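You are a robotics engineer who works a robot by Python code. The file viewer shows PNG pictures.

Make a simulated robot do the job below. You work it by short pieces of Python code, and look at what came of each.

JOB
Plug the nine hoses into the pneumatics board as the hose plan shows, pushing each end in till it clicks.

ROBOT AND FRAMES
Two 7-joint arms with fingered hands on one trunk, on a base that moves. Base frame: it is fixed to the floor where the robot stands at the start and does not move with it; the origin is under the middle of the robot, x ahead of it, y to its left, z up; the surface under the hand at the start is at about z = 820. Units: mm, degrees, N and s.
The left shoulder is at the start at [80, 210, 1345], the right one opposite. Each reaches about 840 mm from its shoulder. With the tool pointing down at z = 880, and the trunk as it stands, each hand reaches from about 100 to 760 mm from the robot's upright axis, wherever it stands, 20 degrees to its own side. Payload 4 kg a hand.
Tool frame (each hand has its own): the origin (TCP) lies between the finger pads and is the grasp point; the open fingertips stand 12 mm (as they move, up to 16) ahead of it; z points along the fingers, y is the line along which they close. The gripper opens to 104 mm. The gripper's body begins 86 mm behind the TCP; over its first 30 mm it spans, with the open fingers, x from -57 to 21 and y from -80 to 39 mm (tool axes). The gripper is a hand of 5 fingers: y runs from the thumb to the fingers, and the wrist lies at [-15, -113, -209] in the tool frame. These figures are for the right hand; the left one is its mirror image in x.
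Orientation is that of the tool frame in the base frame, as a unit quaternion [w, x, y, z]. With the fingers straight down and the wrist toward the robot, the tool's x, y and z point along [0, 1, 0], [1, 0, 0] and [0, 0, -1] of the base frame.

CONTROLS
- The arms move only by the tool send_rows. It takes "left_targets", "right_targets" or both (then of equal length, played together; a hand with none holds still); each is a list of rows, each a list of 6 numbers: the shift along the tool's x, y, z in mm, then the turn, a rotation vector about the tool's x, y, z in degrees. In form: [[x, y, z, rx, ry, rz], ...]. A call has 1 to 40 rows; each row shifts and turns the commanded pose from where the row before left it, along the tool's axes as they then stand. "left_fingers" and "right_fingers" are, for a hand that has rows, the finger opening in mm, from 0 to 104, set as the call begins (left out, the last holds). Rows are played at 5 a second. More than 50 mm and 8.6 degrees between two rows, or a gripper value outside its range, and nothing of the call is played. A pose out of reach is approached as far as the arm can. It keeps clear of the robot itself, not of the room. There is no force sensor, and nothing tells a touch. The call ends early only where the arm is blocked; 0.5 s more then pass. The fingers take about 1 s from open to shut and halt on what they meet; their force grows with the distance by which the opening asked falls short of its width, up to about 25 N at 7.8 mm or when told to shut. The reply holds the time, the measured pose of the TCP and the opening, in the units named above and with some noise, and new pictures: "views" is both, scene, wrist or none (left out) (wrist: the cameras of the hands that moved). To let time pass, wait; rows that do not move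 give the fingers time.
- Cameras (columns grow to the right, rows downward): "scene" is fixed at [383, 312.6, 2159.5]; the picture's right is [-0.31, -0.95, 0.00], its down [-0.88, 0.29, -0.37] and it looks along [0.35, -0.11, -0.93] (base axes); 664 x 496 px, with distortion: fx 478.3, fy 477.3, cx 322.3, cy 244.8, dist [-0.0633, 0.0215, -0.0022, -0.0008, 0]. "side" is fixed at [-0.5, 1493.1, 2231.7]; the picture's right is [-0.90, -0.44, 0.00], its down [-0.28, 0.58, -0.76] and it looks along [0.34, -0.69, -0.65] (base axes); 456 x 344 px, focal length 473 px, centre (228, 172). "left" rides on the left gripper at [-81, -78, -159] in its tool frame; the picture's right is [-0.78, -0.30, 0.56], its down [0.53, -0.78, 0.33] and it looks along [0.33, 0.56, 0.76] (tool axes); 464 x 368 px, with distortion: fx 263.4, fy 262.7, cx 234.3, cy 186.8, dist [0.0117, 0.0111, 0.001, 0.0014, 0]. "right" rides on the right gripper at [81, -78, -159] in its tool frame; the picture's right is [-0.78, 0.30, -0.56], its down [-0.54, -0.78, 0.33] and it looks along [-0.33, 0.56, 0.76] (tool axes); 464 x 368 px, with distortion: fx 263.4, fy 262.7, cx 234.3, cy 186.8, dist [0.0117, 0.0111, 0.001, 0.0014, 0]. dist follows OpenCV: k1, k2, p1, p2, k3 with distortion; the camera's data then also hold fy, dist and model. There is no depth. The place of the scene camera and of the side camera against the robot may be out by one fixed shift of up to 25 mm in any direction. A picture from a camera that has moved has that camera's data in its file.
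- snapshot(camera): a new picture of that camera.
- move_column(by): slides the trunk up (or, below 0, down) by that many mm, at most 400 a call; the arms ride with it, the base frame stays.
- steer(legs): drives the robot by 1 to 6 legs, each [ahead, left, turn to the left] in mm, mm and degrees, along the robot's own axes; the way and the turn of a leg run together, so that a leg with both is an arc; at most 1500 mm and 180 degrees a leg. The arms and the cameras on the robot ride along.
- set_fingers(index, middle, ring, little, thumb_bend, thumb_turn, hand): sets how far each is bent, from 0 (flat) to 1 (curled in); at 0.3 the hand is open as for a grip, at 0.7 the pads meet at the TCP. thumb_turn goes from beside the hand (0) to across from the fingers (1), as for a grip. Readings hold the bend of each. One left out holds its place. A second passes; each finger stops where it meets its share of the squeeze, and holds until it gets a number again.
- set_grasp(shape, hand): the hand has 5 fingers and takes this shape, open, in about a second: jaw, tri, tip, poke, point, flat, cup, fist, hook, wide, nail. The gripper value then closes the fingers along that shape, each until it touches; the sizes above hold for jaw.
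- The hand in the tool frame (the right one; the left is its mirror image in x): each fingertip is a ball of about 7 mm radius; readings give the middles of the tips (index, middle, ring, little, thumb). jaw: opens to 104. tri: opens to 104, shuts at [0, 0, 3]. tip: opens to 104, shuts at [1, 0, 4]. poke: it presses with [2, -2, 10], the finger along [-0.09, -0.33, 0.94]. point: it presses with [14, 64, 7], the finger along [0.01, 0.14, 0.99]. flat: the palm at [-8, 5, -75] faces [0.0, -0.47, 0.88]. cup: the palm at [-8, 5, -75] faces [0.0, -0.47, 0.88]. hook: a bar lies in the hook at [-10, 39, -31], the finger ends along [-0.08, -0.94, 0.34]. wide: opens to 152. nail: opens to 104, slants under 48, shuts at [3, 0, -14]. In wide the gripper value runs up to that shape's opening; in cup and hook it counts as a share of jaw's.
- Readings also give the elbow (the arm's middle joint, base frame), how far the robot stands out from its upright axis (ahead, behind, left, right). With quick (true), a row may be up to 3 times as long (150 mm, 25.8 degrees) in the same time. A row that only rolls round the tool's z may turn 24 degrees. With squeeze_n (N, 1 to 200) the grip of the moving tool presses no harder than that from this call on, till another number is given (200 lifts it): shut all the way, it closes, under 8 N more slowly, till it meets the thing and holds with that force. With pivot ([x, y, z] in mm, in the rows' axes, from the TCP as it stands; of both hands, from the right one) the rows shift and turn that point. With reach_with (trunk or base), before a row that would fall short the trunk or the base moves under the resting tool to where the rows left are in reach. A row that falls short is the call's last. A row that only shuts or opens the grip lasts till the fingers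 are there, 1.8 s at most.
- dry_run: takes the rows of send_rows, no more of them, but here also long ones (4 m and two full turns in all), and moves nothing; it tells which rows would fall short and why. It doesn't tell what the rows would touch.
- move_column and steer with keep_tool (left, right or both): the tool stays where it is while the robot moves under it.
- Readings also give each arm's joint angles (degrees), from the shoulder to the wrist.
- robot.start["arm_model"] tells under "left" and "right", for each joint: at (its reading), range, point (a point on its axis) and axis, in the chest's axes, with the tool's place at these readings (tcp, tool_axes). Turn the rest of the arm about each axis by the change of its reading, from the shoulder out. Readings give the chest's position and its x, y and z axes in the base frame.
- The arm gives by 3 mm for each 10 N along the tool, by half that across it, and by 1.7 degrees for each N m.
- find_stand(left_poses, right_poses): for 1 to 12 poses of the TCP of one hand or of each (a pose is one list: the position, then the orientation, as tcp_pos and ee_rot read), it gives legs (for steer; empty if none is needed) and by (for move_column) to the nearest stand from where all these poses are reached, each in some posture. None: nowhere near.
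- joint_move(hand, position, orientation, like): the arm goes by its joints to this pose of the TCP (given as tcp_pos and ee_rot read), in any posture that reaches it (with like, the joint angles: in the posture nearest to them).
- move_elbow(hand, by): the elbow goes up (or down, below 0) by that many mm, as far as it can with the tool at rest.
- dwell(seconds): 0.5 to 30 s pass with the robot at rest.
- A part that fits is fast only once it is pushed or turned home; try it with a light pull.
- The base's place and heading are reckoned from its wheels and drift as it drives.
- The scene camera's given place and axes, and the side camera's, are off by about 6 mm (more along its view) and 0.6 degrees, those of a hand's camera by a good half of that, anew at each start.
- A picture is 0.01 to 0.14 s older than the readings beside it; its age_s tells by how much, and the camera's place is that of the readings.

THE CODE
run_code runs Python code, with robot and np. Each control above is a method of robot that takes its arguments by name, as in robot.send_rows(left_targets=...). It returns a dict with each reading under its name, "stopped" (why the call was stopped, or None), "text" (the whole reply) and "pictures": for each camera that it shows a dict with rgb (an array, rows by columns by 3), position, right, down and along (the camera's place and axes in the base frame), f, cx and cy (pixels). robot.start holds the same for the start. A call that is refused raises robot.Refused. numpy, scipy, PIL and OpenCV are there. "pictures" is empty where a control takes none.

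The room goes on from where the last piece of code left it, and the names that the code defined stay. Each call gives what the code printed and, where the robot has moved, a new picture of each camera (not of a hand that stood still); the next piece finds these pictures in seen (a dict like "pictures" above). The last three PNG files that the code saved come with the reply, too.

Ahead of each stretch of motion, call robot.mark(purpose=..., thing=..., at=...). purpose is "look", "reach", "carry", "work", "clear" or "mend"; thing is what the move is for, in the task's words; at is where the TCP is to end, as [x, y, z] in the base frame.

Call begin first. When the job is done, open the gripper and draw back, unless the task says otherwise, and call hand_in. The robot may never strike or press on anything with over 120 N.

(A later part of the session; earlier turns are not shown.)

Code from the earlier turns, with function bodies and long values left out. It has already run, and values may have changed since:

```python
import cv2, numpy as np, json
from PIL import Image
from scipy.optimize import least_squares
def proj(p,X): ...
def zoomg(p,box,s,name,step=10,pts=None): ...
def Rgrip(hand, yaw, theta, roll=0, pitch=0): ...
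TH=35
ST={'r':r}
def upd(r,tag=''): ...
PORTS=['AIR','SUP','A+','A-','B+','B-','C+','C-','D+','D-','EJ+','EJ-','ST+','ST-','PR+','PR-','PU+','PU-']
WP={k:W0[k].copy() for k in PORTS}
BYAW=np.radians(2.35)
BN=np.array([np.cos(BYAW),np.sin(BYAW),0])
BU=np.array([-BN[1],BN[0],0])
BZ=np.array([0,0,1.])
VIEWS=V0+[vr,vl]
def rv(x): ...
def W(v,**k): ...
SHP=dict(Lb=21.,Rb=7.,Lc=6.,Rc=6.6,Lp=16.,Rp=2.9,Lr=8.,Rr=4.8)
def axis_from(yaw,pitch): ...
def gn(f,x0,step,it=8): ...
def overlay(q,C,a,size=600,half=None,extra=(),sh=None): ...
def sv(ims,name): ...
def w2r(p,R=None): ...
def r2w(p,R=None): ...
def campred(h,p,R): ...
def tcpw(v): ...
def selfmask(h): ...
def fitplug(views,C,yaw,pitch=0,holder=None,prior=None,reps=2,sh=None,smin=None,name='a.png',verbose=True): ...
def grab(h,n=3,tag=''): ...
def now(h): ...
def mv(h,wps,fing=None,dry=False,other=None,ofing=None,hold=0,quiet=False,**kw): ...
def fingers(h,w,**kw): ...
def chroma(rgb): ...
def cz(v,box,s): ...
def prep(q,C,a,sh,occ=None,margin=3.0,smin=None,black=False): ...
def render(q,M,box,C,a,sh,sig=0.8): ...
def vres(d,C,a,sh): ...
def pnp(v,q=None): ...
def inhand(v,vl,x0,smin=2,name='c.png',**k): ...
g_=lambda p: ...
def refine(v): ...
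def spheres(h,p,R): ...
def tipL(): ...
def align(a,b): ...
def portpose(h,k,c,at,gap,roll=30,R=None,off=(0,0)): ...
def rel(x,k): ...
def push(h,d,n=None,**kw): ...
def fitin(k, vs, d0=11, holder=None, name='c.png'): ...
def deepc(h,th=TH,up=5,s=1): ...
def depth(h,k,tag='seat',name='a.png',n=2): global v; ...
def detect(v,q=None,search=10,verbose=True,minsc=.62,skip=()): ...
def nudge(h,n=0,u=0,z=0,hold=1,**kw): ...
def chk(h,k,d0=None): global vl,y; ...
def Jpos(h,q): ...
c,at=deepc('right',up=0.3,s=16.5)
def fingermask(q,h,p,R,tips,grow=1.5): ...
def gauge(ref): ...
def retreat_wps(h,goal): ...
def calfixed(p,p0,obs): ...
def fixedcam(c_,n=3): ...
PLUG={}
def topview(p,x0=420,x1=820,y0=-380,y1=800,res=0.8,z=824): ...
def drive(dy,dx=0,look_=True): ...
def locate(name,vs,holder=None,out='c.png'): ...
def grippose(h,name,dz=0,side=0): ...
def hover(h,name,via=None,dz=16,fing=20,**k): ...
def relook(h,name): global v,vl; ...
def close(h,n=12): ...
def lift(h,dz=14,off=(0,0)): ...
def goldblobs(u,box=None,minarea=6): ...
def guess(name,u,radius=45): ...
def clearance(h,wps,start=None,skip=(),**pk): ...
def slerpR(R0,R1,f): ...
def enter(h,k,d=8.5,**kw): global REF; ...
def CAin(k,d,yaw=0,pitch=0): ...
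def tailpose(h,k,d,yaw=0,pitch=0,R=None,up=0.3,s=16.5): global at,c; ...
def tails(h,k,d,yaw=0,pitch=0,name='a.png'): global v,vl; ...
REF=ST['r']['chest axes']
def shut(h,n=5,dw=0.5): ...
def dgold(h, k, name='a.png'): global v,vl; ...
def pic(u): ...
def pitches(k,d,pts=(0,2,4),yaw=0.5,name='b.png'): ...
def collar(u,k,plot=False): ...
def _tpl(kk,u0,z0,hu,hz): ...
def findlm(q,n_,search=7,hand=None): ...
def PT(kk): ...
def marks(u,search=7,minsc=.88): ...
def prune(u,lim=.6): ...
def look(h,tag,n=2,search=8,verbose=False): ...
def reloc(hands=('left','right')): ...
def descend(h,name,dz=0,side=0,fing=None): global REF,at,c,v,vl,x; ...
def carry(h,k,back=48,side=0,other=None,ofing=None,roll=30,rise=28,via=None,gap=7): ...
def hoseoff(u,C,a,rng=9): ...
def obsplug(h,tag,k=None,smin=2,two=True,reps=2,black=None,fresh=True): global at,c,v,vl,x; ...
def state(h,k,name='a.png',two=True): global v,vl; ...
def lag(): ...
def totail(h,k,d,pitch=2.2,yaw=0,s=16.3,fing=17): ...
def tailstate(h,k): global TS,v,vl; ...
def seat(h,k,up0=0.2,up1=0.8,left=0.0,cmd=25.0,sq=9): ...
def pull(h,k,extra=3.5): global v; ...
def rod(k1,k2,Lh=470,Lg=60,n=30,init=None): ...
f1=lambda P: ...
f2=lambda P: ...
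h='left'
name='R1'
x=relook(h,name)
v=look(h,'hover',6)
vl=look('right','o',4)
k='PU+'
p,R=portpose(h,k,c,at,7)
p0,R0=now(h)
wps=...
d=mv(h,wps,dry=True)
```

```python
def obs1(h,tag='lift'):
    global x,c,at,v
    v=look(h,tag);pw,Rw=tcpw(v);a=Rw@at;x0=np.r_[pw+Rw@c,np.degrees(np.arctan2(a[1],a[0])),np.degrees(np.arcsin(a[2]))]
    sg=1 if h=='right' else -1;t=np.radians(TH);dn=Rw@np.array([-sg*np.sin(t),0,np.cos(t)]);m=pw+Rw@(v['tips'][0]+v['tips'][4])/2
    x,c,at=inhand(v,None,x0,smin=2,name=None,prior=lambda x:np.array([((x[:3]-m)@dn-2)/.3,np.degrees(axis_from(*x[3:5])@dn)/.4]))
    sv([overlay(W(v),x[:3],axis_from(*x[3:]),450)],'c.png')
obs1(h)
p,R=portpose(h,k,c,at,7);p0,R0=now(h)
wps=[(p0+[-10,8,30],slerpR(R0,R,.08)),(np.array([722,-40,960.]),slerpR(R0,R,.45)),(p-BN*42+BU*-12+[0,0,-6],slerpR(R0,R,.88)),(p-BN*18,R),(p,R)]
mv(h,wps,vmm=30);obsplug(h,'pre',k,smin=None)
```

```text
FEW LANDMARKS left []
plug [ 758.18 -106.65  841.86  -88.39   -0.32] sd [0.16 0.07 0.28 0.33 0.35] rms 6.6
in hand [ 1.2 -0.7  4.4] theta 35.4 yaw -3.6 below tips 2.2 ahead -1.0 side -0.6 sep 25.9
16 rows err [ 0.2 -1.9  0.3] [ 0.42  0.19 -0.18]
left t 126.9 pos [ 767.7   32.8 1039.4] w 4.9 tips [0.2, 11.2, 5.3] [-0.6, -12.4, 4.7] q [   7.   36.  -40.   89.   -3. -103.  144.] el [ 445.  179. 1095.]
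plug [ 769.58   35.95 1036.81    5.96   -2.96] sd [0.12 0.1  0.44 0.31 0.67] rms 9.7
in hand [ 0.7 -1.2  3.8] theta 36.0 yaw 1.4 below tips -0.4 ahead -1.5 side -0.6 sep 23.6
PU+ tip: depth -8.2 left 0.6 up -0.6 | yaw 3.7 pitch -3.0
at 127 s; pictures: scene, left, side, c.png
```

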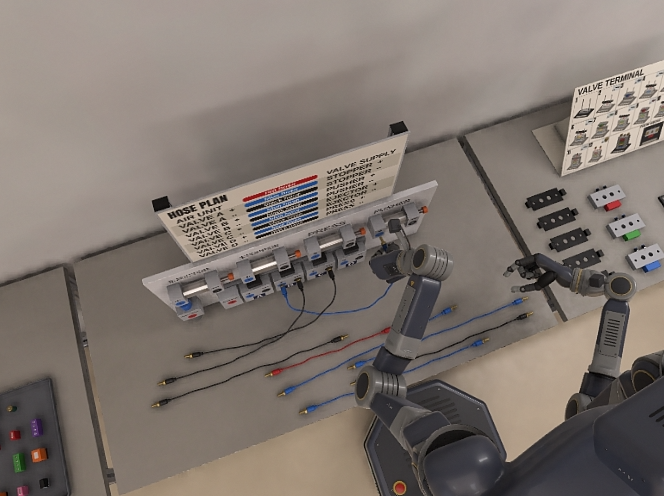

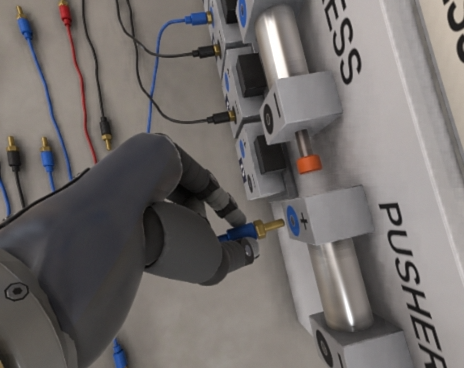

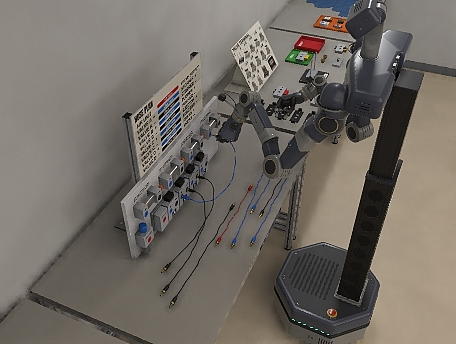

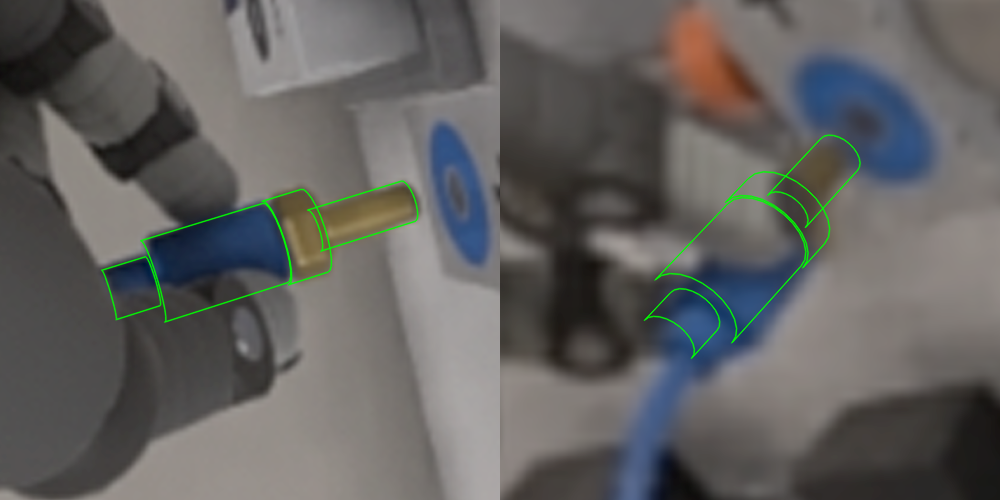

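```python
def thumbmask(q,h,p,R,tips,Cp,grow=1.0):
    m=np.zeros(q['rgb'].shape[:2],np.uint8);s=1 if h=='right' else -1;dp=np.linalg.norm(Cp-q['position'])
    chains=[[(tips[4],7.5),(tips[4]+[0,-1,-10],8.5),(tips[4]+[0,-2,-20],11),(tips[4]+[-1*s,-8,-48],12),(np.array([0,-34,-95.]),17)],[(tips[0],6.8),(tips[0]+[0,2,-18],8.5),(tips[0]+[2*s,12,-42],9.5),(np.array([6*s,28,-80.]),12)]]
    for ch in chains:
        for (A,ra),(B,rb) in zip(ch[:-1],ch[1:]):
            for t_ in np.linspace(0,1,8):
                X=p+R@(A+(B-A)*t_);uv=proj(q,X)[0];z=(X-q['position'])@q['along']
                if z>20 and np.abs(uv).max()<2000 and np.linalg.norm(X-q['position'])<dp+1: cv2.circle(m,tuple(int(u) for u in np.round(uv*16)),int(16*((ra+(rb-ra)*t_)*q['f']/z+grow)),1,-1,8,4)
    return m>0
def ringmask(q,ks,r=13):
    m=np.zeros(q['rgb'].shape[:2],np.uint8);th=np.linspace(0,2*np.pi,24)
    for kk in ks:
        if (WP[kk]-q['position'])@q['along']>60 and '-' not in kk:
            uv=proj(q,WP[kk]+r*(np.outer(np.cos(th),BU)+np.outer(np.sin(th),BZ)))
            if np.abs(uv).max()<2000: cv2.fillConvexPoly(m,np.round(uv*16).astype(np.int32),1,8,4)
    return m>0
def hoseoff(u,C,a,rng=9,col=None):
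    col=col or COL
    q=W(u);w=q['position']-C;e=np.cross(a,w);e/=np.linalg.norm(e);s0=-(SHP['Lb']/2+SHP['Lr'])
    ss=np.arange(-21,-36,-1.);tt=np.arange(-28,28.01,.25);X=C+ss[:,None,None]*a+tt[None,:,None]*e
    uv=proj(q,X.reshape(-1,3)).reshape(len(ss),len(tt),2).astype(np.float32)
    I=cv2.remap(q['rgb'].astype(np.float32),uv[...,0],uv[...,1],cv2.INTER_CUBIC)
    L=-np.log(np.maximum(I[...,1],1)+15) if col=='black' else 1.5*(1 if col=='blue' else -1)*(I[...,2]-I[...,0])/(I[...,2]+I[...,0]+10)
    L=cv2.GaussianBlur(L,(0,0),sigmaX=2.5,sigmaY=.3);n=17
    Rg=L-np.maximum(np.roll(L,n,1),np.roll(L,-n,1))*.5-(np.roll(L,n,1)+np.roll(L,-n,1))*.25;Rg=np.clip(Rg,-.05,.5);best=(-9,)
    for sl in np.arange(-.6,.61,.02):
        t0=np.arange(-rng,rng,.25);idx=np.clip(np.round((t0[None]+sl*(s0-ss)[:,None]+28)*4).astype(int),0,len(tt)-1)
        sc=np.take_along_axis(Rg,idx,1).mean(0);i=sc.argmax()
        if sc[i]>best[0]: best=(sc[i],t0[i]+sl*2.0,sl)   # the hose bends, so the straight line overshoots at the relief
    return C+s0*a+best[1]*e,e,best
def fit2(views,hv,x0,prior=None,reps=3,smin=None):
    qs=[W(u) for u in views];x=np.array(x0,float);pw,Rw=tcpw(hv)
    occ=[thumbmask(q,hv['hand'],pw,Rw,hv['tips'],x[:3])|ringmask(q,PORTS) for q in qs]
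    for rep in range(reps):
        ds=[prep(q,x[:3],axis_from(*x[3:5]),SHP,o,margin=4 if rep==0 else 3,smin=smin if u is not hv else (smin if smin is not None else -9)) for u,q,o in zip(views,qs,occ)]
        x,r0,sd=gn(lambda x:np.concatenate([vres(d,x[:3],axis_from(*x[3:5]),SHP)/20 for d in ds]+([prior(x)] if prior else [])),x,[.25]*3+[1,1])
    return x,sd
def obsplug(h,tag,k=None,fresh=True,hose=True):
    global x,c,at,v,vl
    o='left' if h=='right' else 'right'
    if fresh: v=look(h,tag,3);vl=look(o,tag+' o',4)
    pw,Rw=tcpw(v);a=Rw@at;x0=np.r_[pw+Rw@c,np.degrees(np.arctan2(a[1],a[0])),np.degrees(np.arcsin(a[2]))];pr=None;ex=[];smin=2 if COL=='black' else None
    x1,sd=fit2([v,vl],v,x0,reps=2,smin=smin);print('body only: yaw %.1f pitch %.1f'%(x1[3]-np.degrees(BYAW),x1[4]),end=' | ')
    T,e,b=hoseoff(vl,x1[:3],axis_from(*x1[3:]));print('hose line: score %.2f offset %.1f slope %.2f'%b);s0=-(SHP['Lb']/2+SHP['Lr'])
    if b[0]>.08 and hose: pr=lambda x:np.array([(x[:3]+s0*axis_from(*x[3:5])-T)@e/(.3 if COL=='black' else .6)]);ex=[T]
    x,sd=fit2([v,vl],v,x1,prior=pr,reps=2,smin=smin);a=axis_from(*x[3:]);c=Rw.T@(x[:3]-pw);at=Rw.T@a;m=(v['tips'][0]+v['tips'][4])/2
    s=1 if h=='right' else -1;d=np.array([-s*at[2],0,s*at[0]])
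    print('in hand',np.round(c,1),'theta %.1f yaw %.1f'%(np.degrees(np.arctan2(at[2],s*at[0])),np.degrees(np.arcsin(at[1]))),'below tips %.1f ahead %.1f side %.1f sep %.1f'%((c-m)@d,(c-m)@at,(c-m)[1],v['tips'][0][1]-v['tips'][4][1]),'sd',np.round(sd,1))
    sv([overlay(W(u),x[:3],a,450,extra=ex) for u in(v,vl)],'c.png')
    if k: return rel(x,k)
COL='blue';obsplug(h,'pre',k)
```

```text
body only: yaw 3.6 pitch 1.0 | hose line: score 0.48 offset 0.2 slope 0.22
in hand [ 1.1 -0.4  5.3] theta 32.3 yaw -0.7 below tips 1.0 ahead -0.9 side 0.2 sep 23.6 sd [0.  0.1 0.1 0.3 0.5]
PU+ tip: depth -7.6 left 0.6 up 0.2 | yaw 3.7 pitch 1.3
at 127 s; pictures: c.png
```

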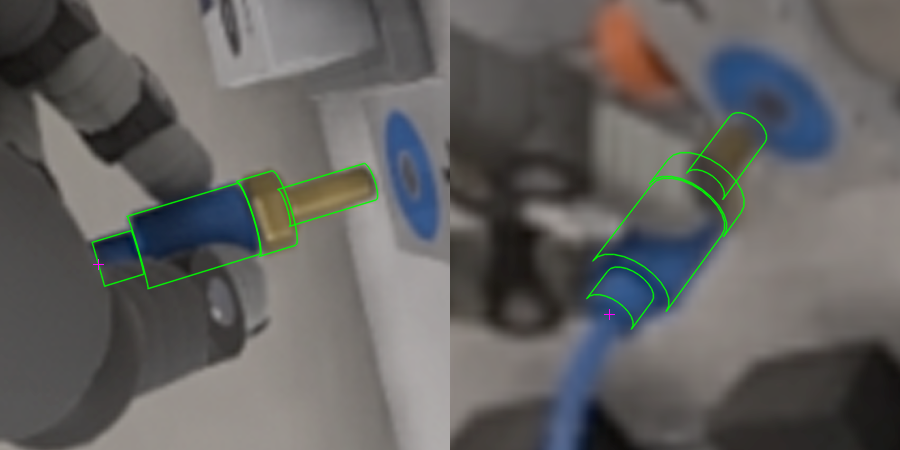

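```python
enter(h,k,12.5,squeeze_n=10);d=state(h,k)
```

```text
7 rows err [-1.3  1.4 -0.1] [0.14 0.06 0.05]
left t 128.7 pos [ 785.4   36.9 1039.8] w 6.1 tips [-0.3, 10.9, 3.7] [-0.3, -11.7, 2.9] q [   7.   39.  -39.   85.    0. -101.  139.] el [ 458.  181. 1101.]
tilt x1e4: 8  side 0 [202.4, -62.4, 1345.8]
PU+ depth 9.5 | tips behind centre -1.5 left 1.8 up 2.6 sep 22.6 tilt x1e4: 8  side 0 [202.4, -62.4, 1345.8]
  hose line score 0.49 -> tail up 0.9 (pitch -1.2) slope 0.10
at 129 s; pictures: scene, left, side, a.png
```

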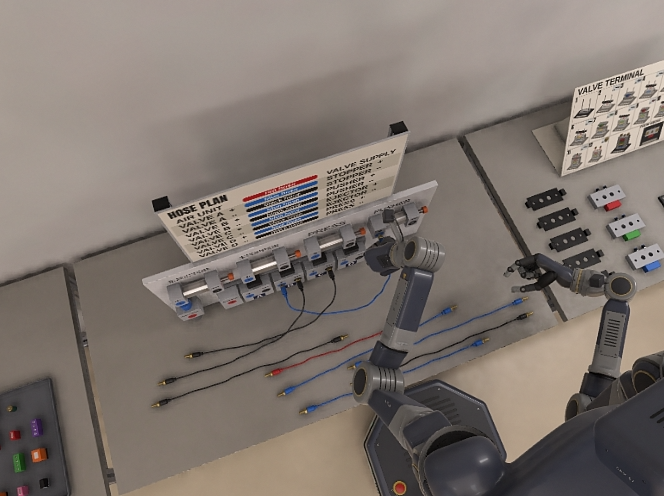

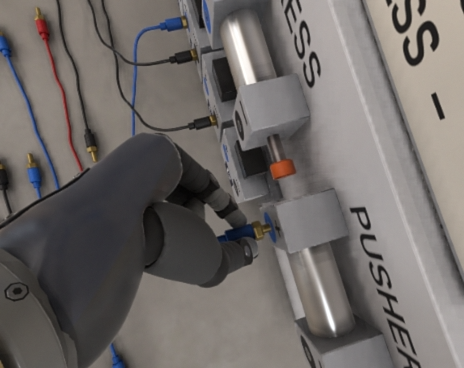

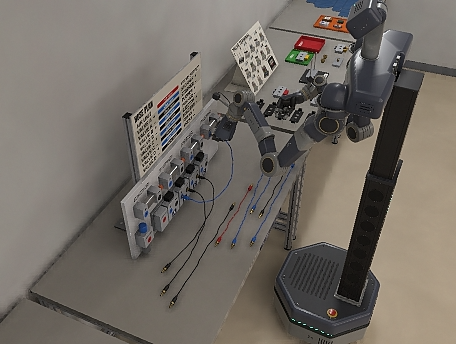

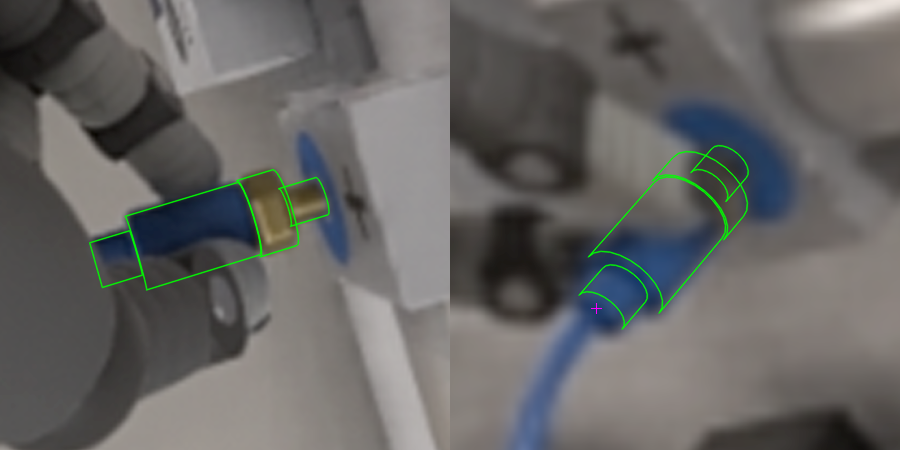

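```python
def bodyoff(u,C,a,s=(-7,3),rng=4):
    q=W(u);w=q['position']-C;e=np.cross(a,w);e/=np.linalg.norm(e)
    ss=np.arange(s[0],s[1]+.1,1.);tt=np.arange(-16,16.01,.1);X=C+ss[:,None,None]*a+tt[None,:,None]*e
    uv=proj(q,X.reshape(-1,3)).reshape(len(ss),len(tt),2).astype(np.float32)
    I=cv2.remap(q['rgb'].astype(np.float32),uv[...,0],uv[...,1],cv2.INTER_CUBIC)
    L=(-I[...,1]/100 if COL=='black' else 1.5*(1 if COL=='blue' else -1)*(I[...,2]-I[...,0])/(I[...,2]+I[...,0]+10)).mean(0)
    f=lambda t:np.interp(t,tt,L);t0=np.arange(-rng,rng,.1);r=6.45
    sc=sum(f(t0+sg*(r-d_))-f(t0+sg*(r+d_)) for sg in(1,-1) for d_ in(.5,1,1.5))/6;i=sc.argmax()
    return C+np.mean(s)*a+t0[i]*e,e,(sc[i],t0[i]),np.mean(s)
def tailstate(h,k,p0=2.8):
    global v,vl,TS
    o='left' if h=='right' else 'right'
    v=look(h,'tail',3);vl=look(o,'o',4);pw,Rw=tcpw(v);T=[pw+Rw@v['tips'][i] for i in(0,4)];m=(T[0]+T[1])/2
    d=collar(v,k);yp=np.array([0.,p0]);s0=17.3
    for it in range(2):
        C,a=CAin(k,d,*yp);Ta,ea,ba,sa=bodyoff(v,C,a);Tb,eb,bb=hoseoff(vl,C,a,4)
        def f(y): C_,a_=CAin(k,d,*y);return np.array([(C_+sa*a_-Ta)@ea/.3*(ba[0]>.1),(C_-s0*a_-Tb)@eb/.7*(bb[0]>.15),y[0]/2,(y[1]-p0)/1.0])
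        yp=least_squares(f,yp).x
    C,a=CAin(k,d,*yp);e=m-C;l=e-a*(e@a);nrm=np.cross(Rw[:,1],a);nrm*=np.sign(nrm[2])
    TS=dict(d=d,yp=yp,m=m,l=l,s=-e@a,nrm=nrm,cl=Rw[:,1],off=l@nrm)
    print(k,'depth %.1f yaw %.1f pitch %.1f (scores %.2f %.2f) | tips behind %.1f left %.1f up %.1f -> off pinch plane %.1f sep %.1f | vs axis left %.1f up %.1f'%(d,*yp,ba[0],bb[0],-e@a,l@BU,l[2],l@nrm,np.linalg.norm(T[0]-T[1]),(m-WP[k])@BU,(m-WP[k])[2]),end=' ');gauge(REF)
    sv([overlay(W(u),C,a,450,sh=dict(SHP,Lp=max(16.4-d,1.05)),extra=T+[Tx]) for u,Tx in((v,Ta),(vl,Tb))],'a.png');return d
d=totail(h,k,d,pitch=3.0,s=16.6)
```

```text
4 rows err [ 2.5 -0.5  0.7] [-0.28  0.1  -0.2 ]
PU+ depth 8.9 yaw 0.4 pitch 2.5 (scores 0.65 0.49) | tips behind 16.9 left 0.6 up -1.2 -> off pinch plane -0.8 sep 32.6 | vs axis left 0.3 up -3.0 tilt x1e4: 1  side 0 [202.6, -60.9, 1346.3]
at 130 s; pictures: scene, left, side, a.png
```

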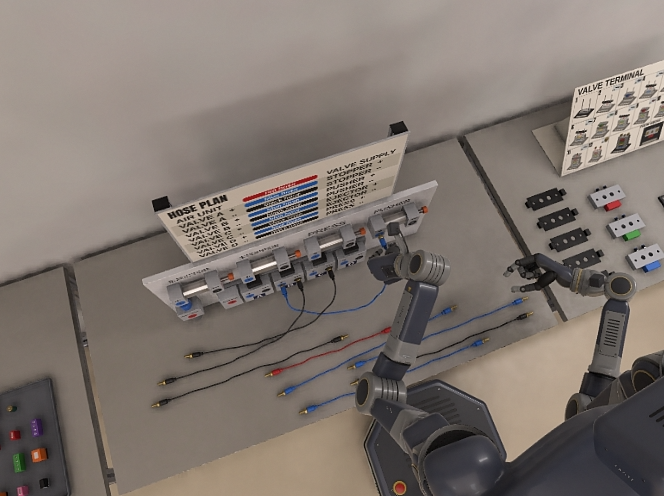

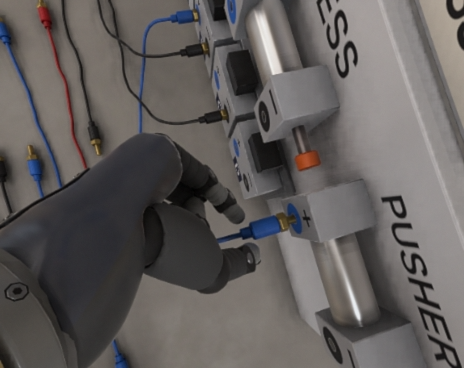

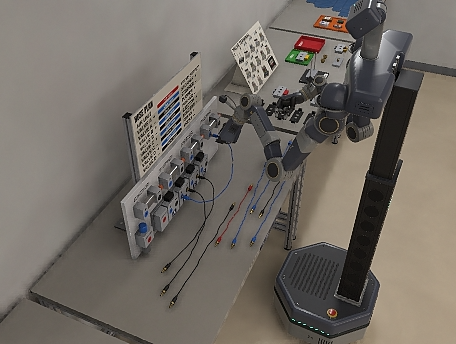

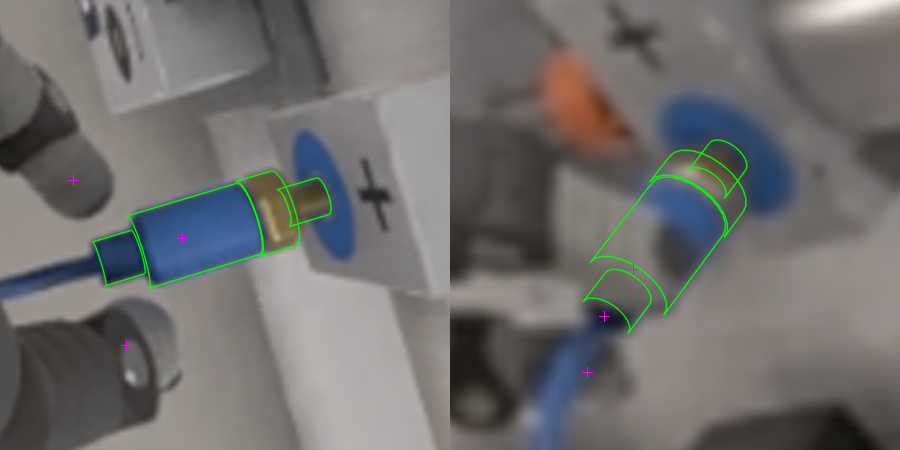

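```python
def griptail(h,k,s=15.7,off=0.2):
    dl=BN*(TS['s']-s)+TS['nrm']*(off-TS['off']);p0,R0=now(h);print('fix',np.round(dl,1))
    if np.linalg.norm(dl)<.7: shut(h,7)
    else:
        mv(h,[(p0+dl,R0)],ease=False,hold=3,fing=0,squeeze_n=7,quiet=True)
        if min(ST['r'][h+'_bend'][1:4])<0.955: upd(robot.dwell(seconds=0.5),'dwell')
    return state(h,k)
d=griptail(h,k)
```

```text
fix [1.2 0.5 0.8]
1 rows err [0.7 0.3 0.1] [-0.03  0.15  0.01]
PU+ depth 8.9 | tips behind centre 15.7 left 1.0 up -2.4 sep 18.7 tilt x1e4: 3  side 0 [202.4, -60.9, 1346.3]
  hose line score 0.47 -> tail up -0.9 (pitch 1.2) slope 0.04
at 131 s; pictures: scene, left, side, a.png
```

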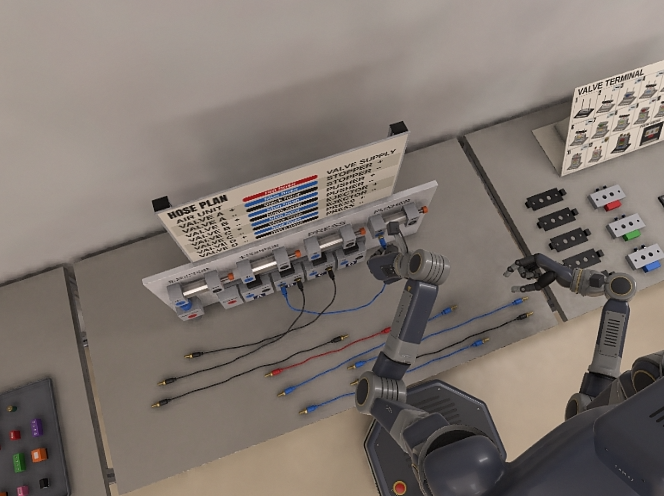

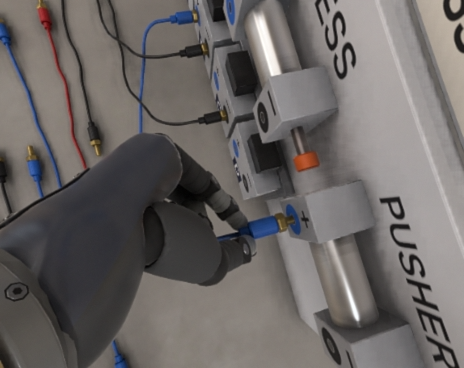

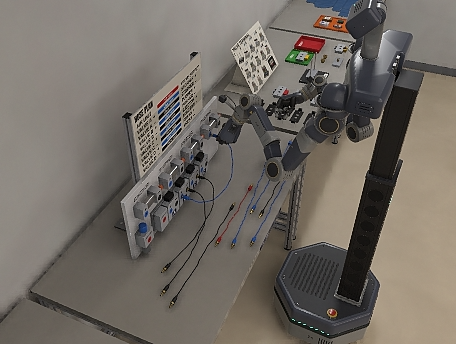

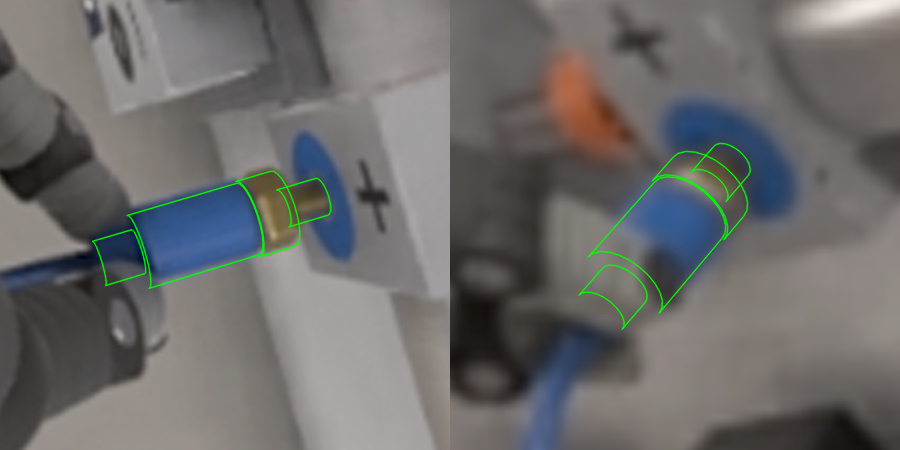

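```python
d=seat(h,k,up0=-0.7,left=0.7)
if d>14.4: pull(h,k)
```

```text
push 16.8 lateral [ 0.  -0.3  1.7]
5 rows err [-7.3  0.2  1.1] [0.32 0.71 0.07]
PU+ depth 15.5 | tips behind centre 14.1 left 0.8 up -1.2 sep 18.5 tilt x1e4: 31  side 0 [199.2, -61.9, 1345.6]
  hose line score 0.45 -> tail up 1.2 (pitch -1.9) slope 0.08
3 rows err [11.7  0.3  1.1] [-0.03 -0.51  0.21]
after pull PU+ 15.5 9 tilt x1e4: -14  side 0 [206.4, -62.9, 1344.9]
at 134 s; pictures: scene, left, side, a.png
```

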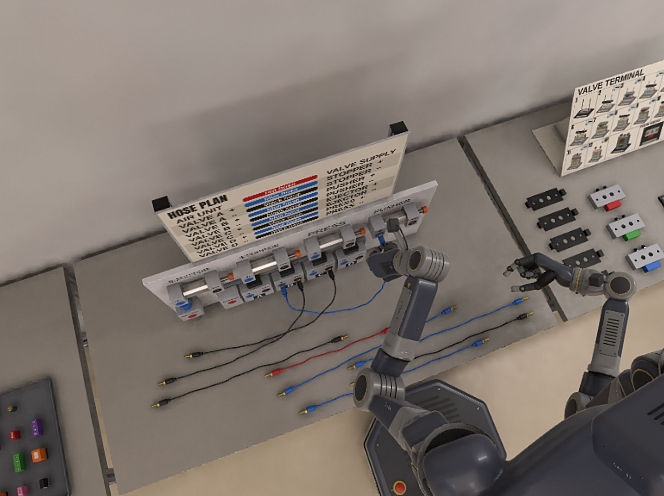

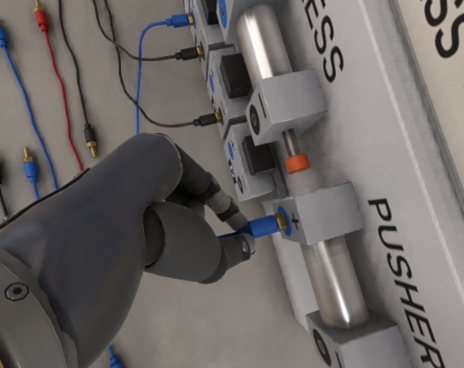

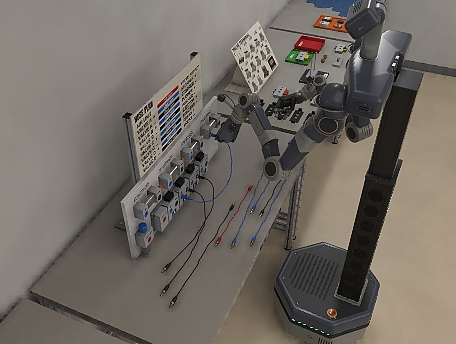

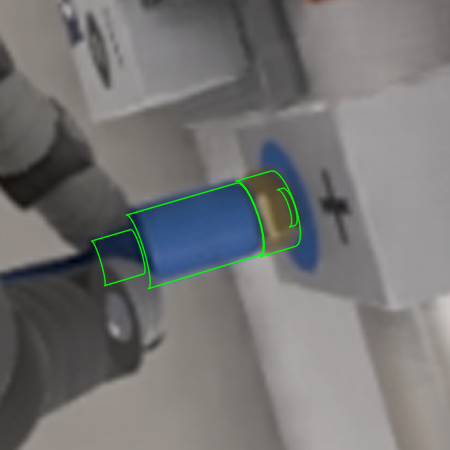

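```python
def basey(): b=ST['r']['robot x, y, heading'];return r2w([b[0],b[1],0])
def obspose(h,y,z): return (np.array([590.,y,z]),Rgrip(h,90 if h=='right' else -90,58))
def leave(h,k,goal,mid=None,other=None,ofing=None,fing=22,dry=False):
    wps=retreat_wps(h,goal);w1=wps[1]
    m=(w1[0]+goal[0])/2+[-15,0,20] if mid is None else np.array(mid,float)
    wps.insert(2,(m,slerpR(w1[1],goal[1],.45)))
    cl=clearance(h,wps,skip=(k,));d=mv(h,wps,dry=True,other=other)
    if 'every row' in d['text'] and cl>3 and not dry:
        robot.mark(purpose='clear',thing='hose end in '+k,at=[float(t) for t in w2r(goal[0])]);mv(h,wps,fing=fing,other=other,ofing=ofing);return True
print(basey())
if leave('left','PU+',obspose('left',basey()[1]+135,1030),mid=(665,55,1085)):
    robot.mark(purpose='reach',thing='free end of the black hose of valve C -',at=[704.,600.,848.])
    vs=drive(610-basey()[1],dx=200-basey()[0])
    ps=fixedcam('scene');Image.fromarray(topview(ps,380,900,-420,820,0.9)).save('a.png')
```

```text
[204.5295786  -66.54340338   0.        ]
clear: board (29.5, 0, 4) table 186 other hand 261 plugs (160.4, 'C-', 0, 10)
16 rows: every row is in reach
16 rows err [-4.6  0.1  1.9] [-0.06  0.13  0.08]
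left t 137.2 pos [ 584.4   64.7 1031.9] w 24.3 tips [0.1, 17.3, 3.8] [0.2, -18.7, 2.6] q [ 48. -11. -15. 111.  61. -87.  -7.] el [ 228.   97. 1053.]
base [193.6, 615.1, 0.1] t 141.2
epoch 4 [-2.29 -3.46  0.73] was [-3.94  0.25  0.52] [19, 11] max res 0.14
at 141 s; pictures: scene, right, left, side, a.png
```

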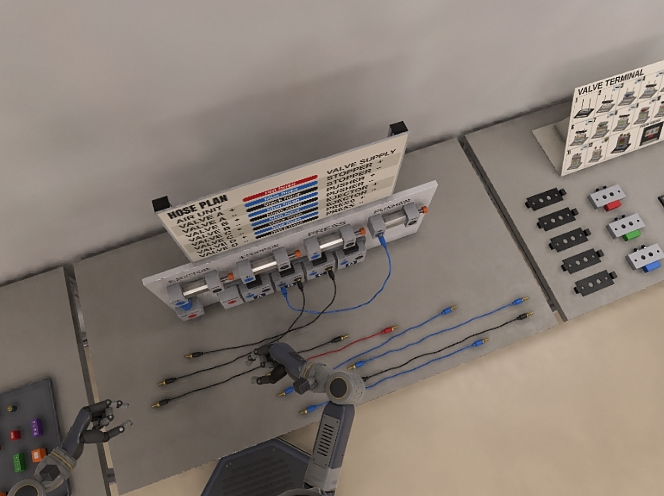

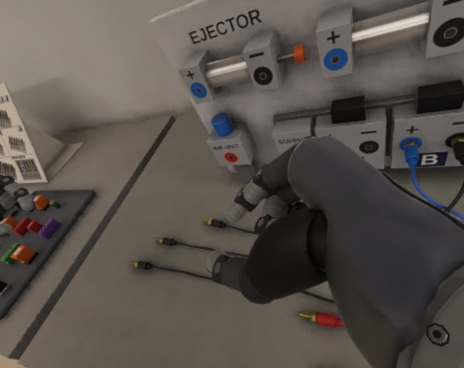

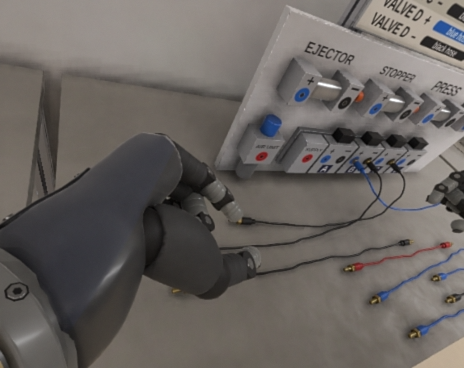

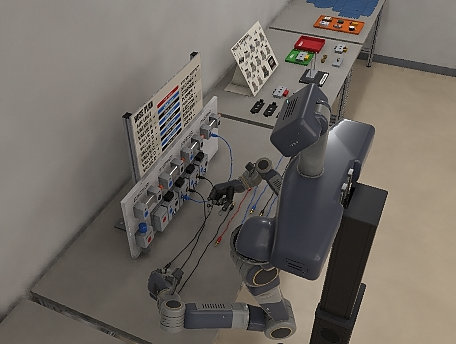

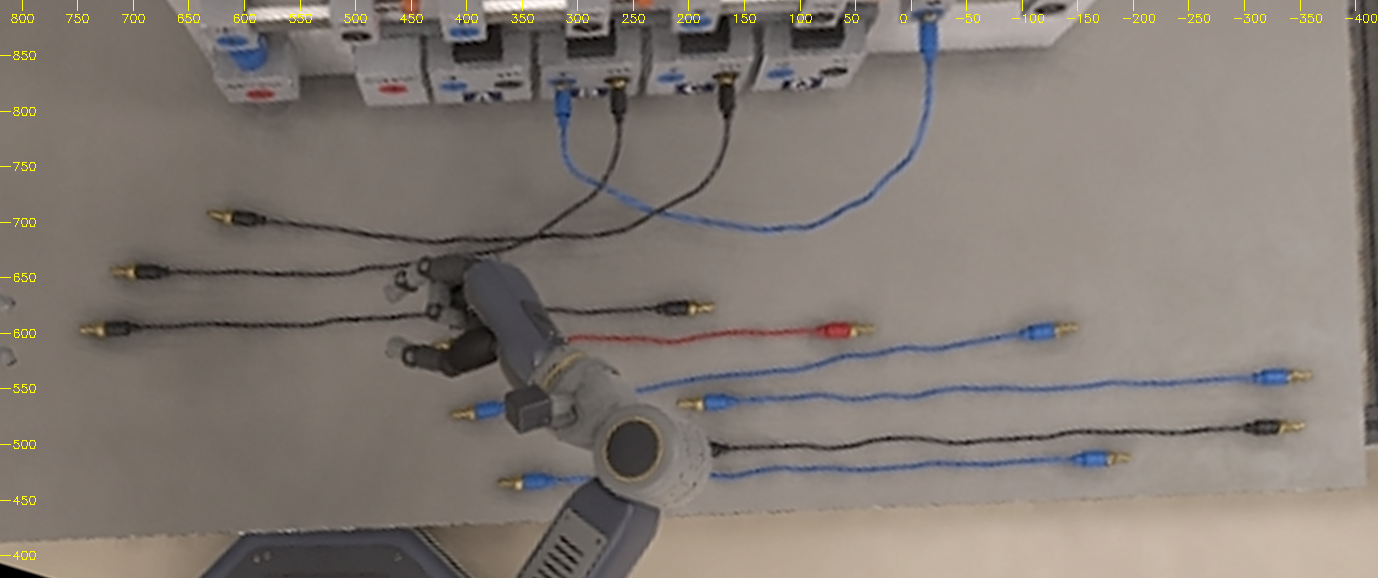

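```python
h='right';name='L2';COL='black';k='EJ-';USE2=False
vr=look('right','o',4);PLUG['L2']=np.array([703,598,827,83.]);guess('L2',vr,25);x=locate('L2',[vr],out=None)
PLUG['L3']=np.array([655,684,827,90.]);guess('L3',vr,25);locate('L3',[vr],out=None)
def hover(h,name,via=None,dz=16,fing=20,**kw):
    p,R=grippose(h,name,dz);p0,R0=now(h)
    wps=(via or [])+[(p+[0,0,28]+(p0-p)*[.12,.12,0],R),(p,R)]
    cl=clearance(h,wps);d=mv(h,wps,dry=True,other=kw.get('other'))
    if 'every row' not in d['text'] or cl<3: return
    mv(h,wps,fing=fing,squeeze_n=5,**kw)
    return relook(h,name)
robot.mark(purpose='reach',thing='free end of the black hose of valve C -',at=[float(t) for t in w2r(grippose(h,name)[0])])
x=hover(h,name)
```

```text
guess L2 [703.4 602.4 827.   83. ]
plug [703.43 597.28 827.    84.39   0.02] sd [0.99 0.53 0.15 2.45 0.2 ] rms 4.4
L2 moved by [ 0.1 -5.2 -0.   1.4]
guess L3 [656.  690.2 827.   90. ]
plug [656.94 684.67 826.99  92.66   0.02] sd [0.95 0.71 0.15 2.49 0.2 ] rms 4.0
L3 moved by [ 0.9 -5.5 -0.   2.7]
clear: board (48.8, 8, 3) table 18 other hand 133 plugs (151.1, 'B+', 4, 9)
9 rows: every row is in reach
9 rows err [-2.1  1.8  0.4] [ 0.12 -0.01 -0.11]
right t 143.5 pos [703.7 593.3 848.6] w 17.7 tips [0.9, 16.7, 3.4] [0.1, -18.0, 2.8] q [-17.   6.   4.  74.  24. -35.  16.] el [ 285.  408. 1045.]
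FEW LANDMARKS right ['AIR']
plug [702.78 598.27 827.03  82.3    0.12] sd [0.26 0.1  0.15 0.63 0.2 ] rms 7.0
L2 moved by [-0.7  1.   0.  -2.1]
at 143 s; pictures: scene, right, side, c.png
```

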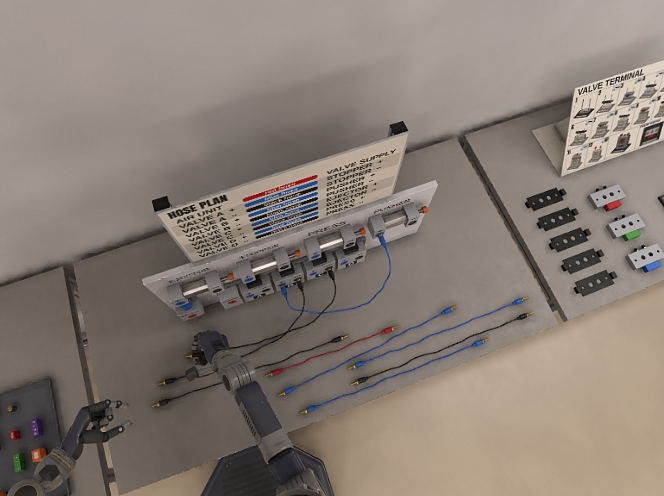

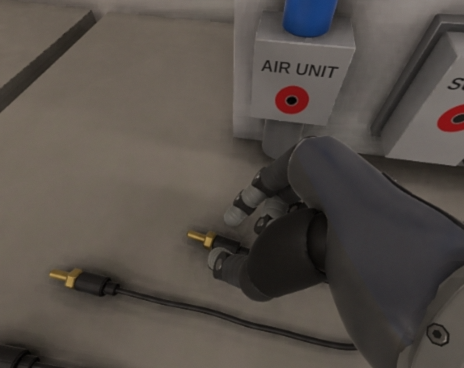

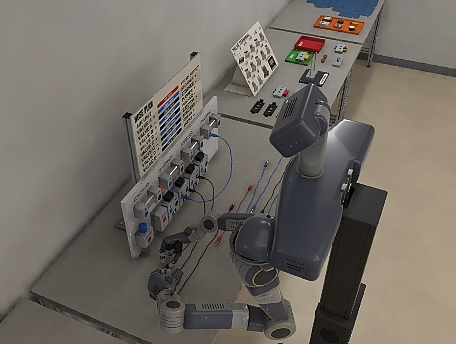

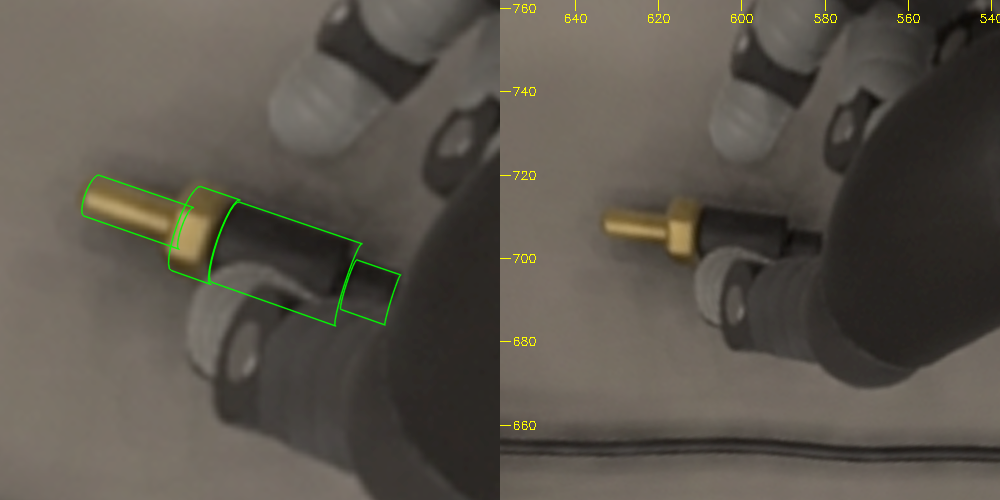

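```python
def pick(h,name,k,dz=-0.5,side=0,fing=None,off=(-2,0)):
    descend(h,name,dz,side,fing);m=(v['tips'][0]+v['tips'][4])/2;sg=1 if h=='right' else -1;dn=np.array([-sg*at[2],0,sg*at[0]])
    if (c-m)@dn>3.8 or abs((c-m)@at)>2.5 or abs((c-m)[1])>2.8: print('NOT CLOSING');return False
    shut(h,5);sep=ST['r'][h+'_fingertips'][0][1]-ST['r'][h+'_fingertips'][4][1]
    if sep<22.5: print('BAD GRIP',sep);return False
    robot.mark(purpose='carry',thing=COL+' hose end to '+k,at=[float(t) for t in w2r(WP[k]-BN*45)])
    lift(h,14,off=off);obs1(h);return True
pick(h,name,k)
```

```text
3 rows err [-1.1 -0.7  0.5] [-0.1   0.15  0.15]
right t 144.3 pos [703.9 591.8 832.2] w 17.7 tips [0.9, 16.7, 3.4] [0.1, -18.0, 2.8] q [-18.   6.   4.  71.  23. -31.  19.] el [ 284.  407. 1044.]
tilt x1e4: 2  side 0 [194.8, 613.7, 1345.2]
FEW LANDMARKS right ['AIR']
tcp [-0.9 -1.2  1.2] z 832.9
plug [702.82 598.48 827.07  82.94   0.23] sd [0.21 0.09 0.15 0.51 0.2 ] rms 6.2
in hand [0.1 0.1 7.2] theta 34.7 yaw -0.5 below tips 3.6 ahead 2.0 side 0.8 sep 34.7
right t 145.7 pos [703. 592. 832.] w 8.3 tips [1.6, 9.9, 3.7] [1.0, -15.3, 2.3] q [-18.   6.   4.  71.  23. -31.  18.] el [ 284.  407. 1044.]
[0.67, 0.97, 0.99, 1.0, 0.65, 1.0]
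3 rows err [-0.   0.2 -1.5] [0. 0. 0.]
right t 146.8 pos [701.  592.2 844.5] w 7.1 tips [1.6, 10.4, 5.6] [0.4, -15.0, 2.6] q [-18.   5.   4.  74.  21. -33.  21.] el [ 280.  408. 1044.]
plug [698.56 598.13 840.49  87.85   0.53] sd [0.24 0.1  0.29 0.52 0.37] rms 6.9
in hand [ 0.1 -2.1  5.7] theta 34.4 yaw -5.4 below tips 1.8 ahead 0.2 side 0.2 sep 25.4
at 147 s; pictures: scene, right, side, c.png
```

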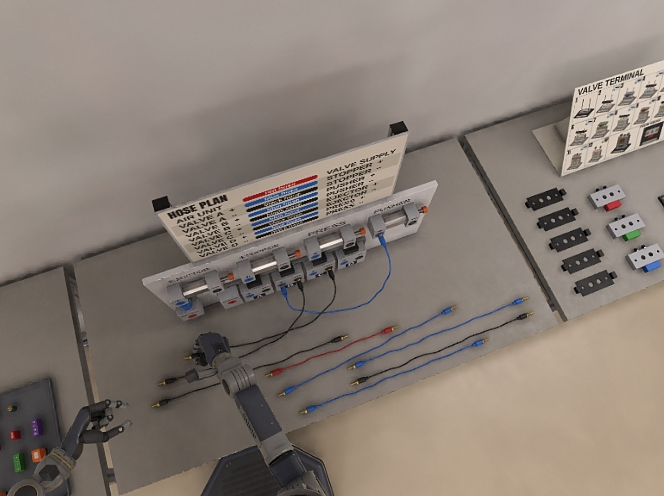

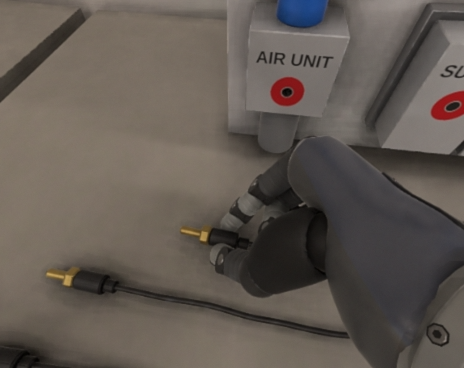

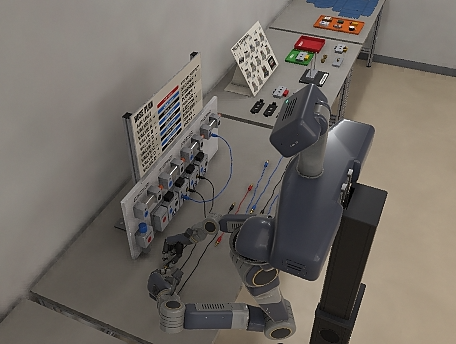

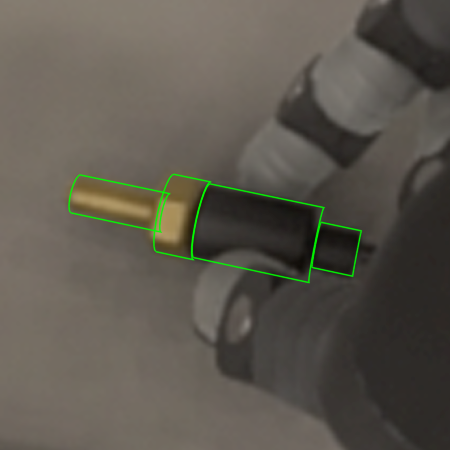

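```python
carry(h,k,back=42,side=12,via=[(np.array([700,540,960.]),.45)])
```

```text
clear: board (31.9, 14, 4) table 18 other hand 132 plugs (171.3, 'B+', 5, 9)
15 rows: every row is in reach
15 rows err [-0.8 -0.5  0.1] [-0.12  0.12 -0.3 ]
right t 150.4 pos [ 749.9  462.3 1039. ] w 7.0 tips [1.3, 11.1, 5.0] [0.3, -14.4, 3.3] q [-21.  28.  10.  94. -22. -99. 116.] el [ 388.  449. 1068.]
body only: yaw -5.1 pitch 8.5 | hose line: score 0.24 offset 7.0 slope -0.60
in hand [ 1.  -1.3  4.8] theta 32.2 yaw -2.7 below tips 0.4 ahead 0.5 side 0.3 sep 25.5 sd [0.1 0.2 0.2 0.4 0.5]
EJ- tip: depth -8.0 left -4.6 up 0.3 | yaw -3.8 pitch 0.4
at 150 s; pictures: scene, right, side, c.png
```

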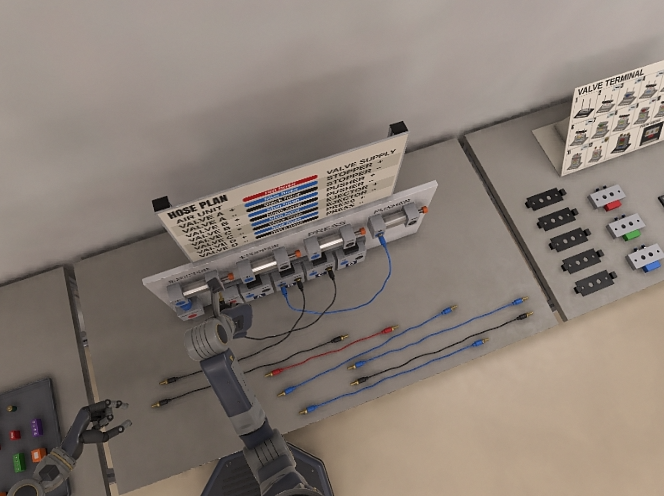

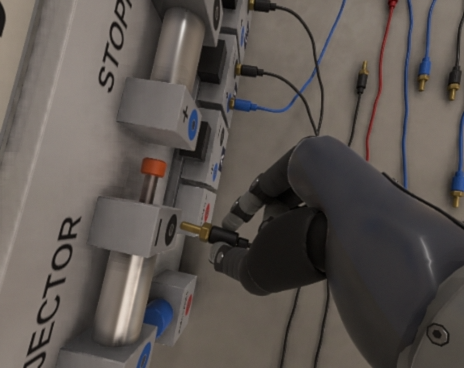

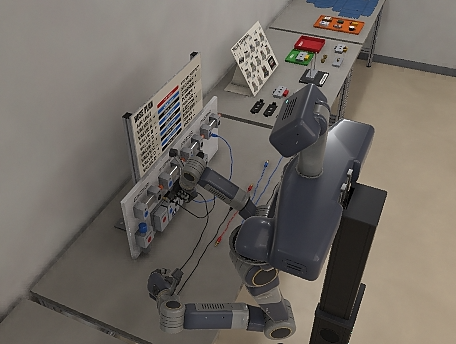

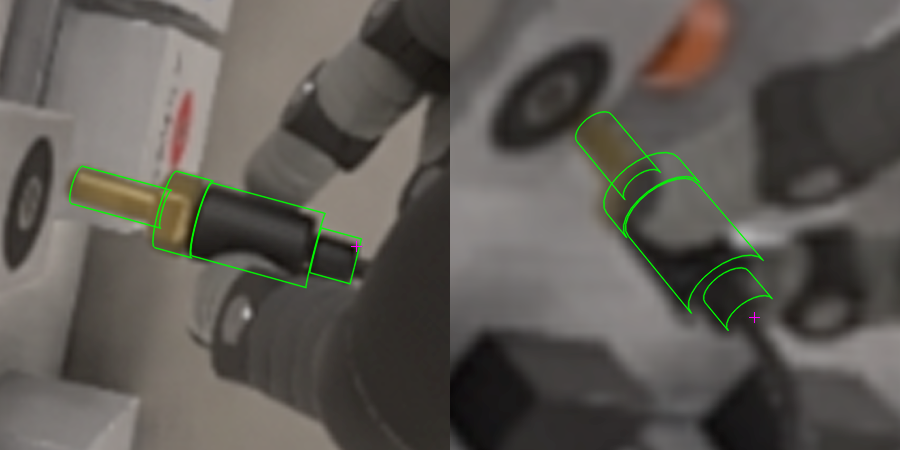

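```python
def tweak(dp=0,dy=0):
    global x,c,at
    tip=x[:3]+tipL()*axis_from(*x[3:]);x=x.copy();x[3]+=dy;x[4]+=dp;a=axis_from(*x[3:]);x[:3]=tip-tipL()*a;pw,Rw=tcpw(v);c=Rw.T@(x[:3]-pw);at=Rw.T@a
tweak(1.2)
def enter(h,k,d=12.5,**kw):
    global REF
    REF=ST['r']['chest axes'];p0,R0=now(h)
    p1,R1=portpose(h,k,c,at,3.5,R=R0);p2,_=portpose(h,k,c,at,-d,R=R0)
    robot.mark(purpose='work',thing='push hose end into '+k,at=[float(t) for t in w2r(p2)])
    mv(h,[(p1,R1),(p1+BN*2.5,R1),(p2,R1)],vmm=3.2,vdeg=2.5,ease=False,squeeze_n=10,quiet=True,**kw);return state(h,k)
d=enter(h,k)
```

```text
7 rows err [-2.3  0.4  1.1] [ 0.33 -0.17  0.18]
EJ- depth 9.6 | tips behind centre -0.3 left -0.3 up 2.3 sep 23.6 tilt x1e4: 8  side 1 [194.4, 613.8, 1343.8]
  hose line score 0.49 -> tail up -0.1 (pitch 0.2) slope -0.18
at 152 s; pictures: scene, right, side, a.png
```

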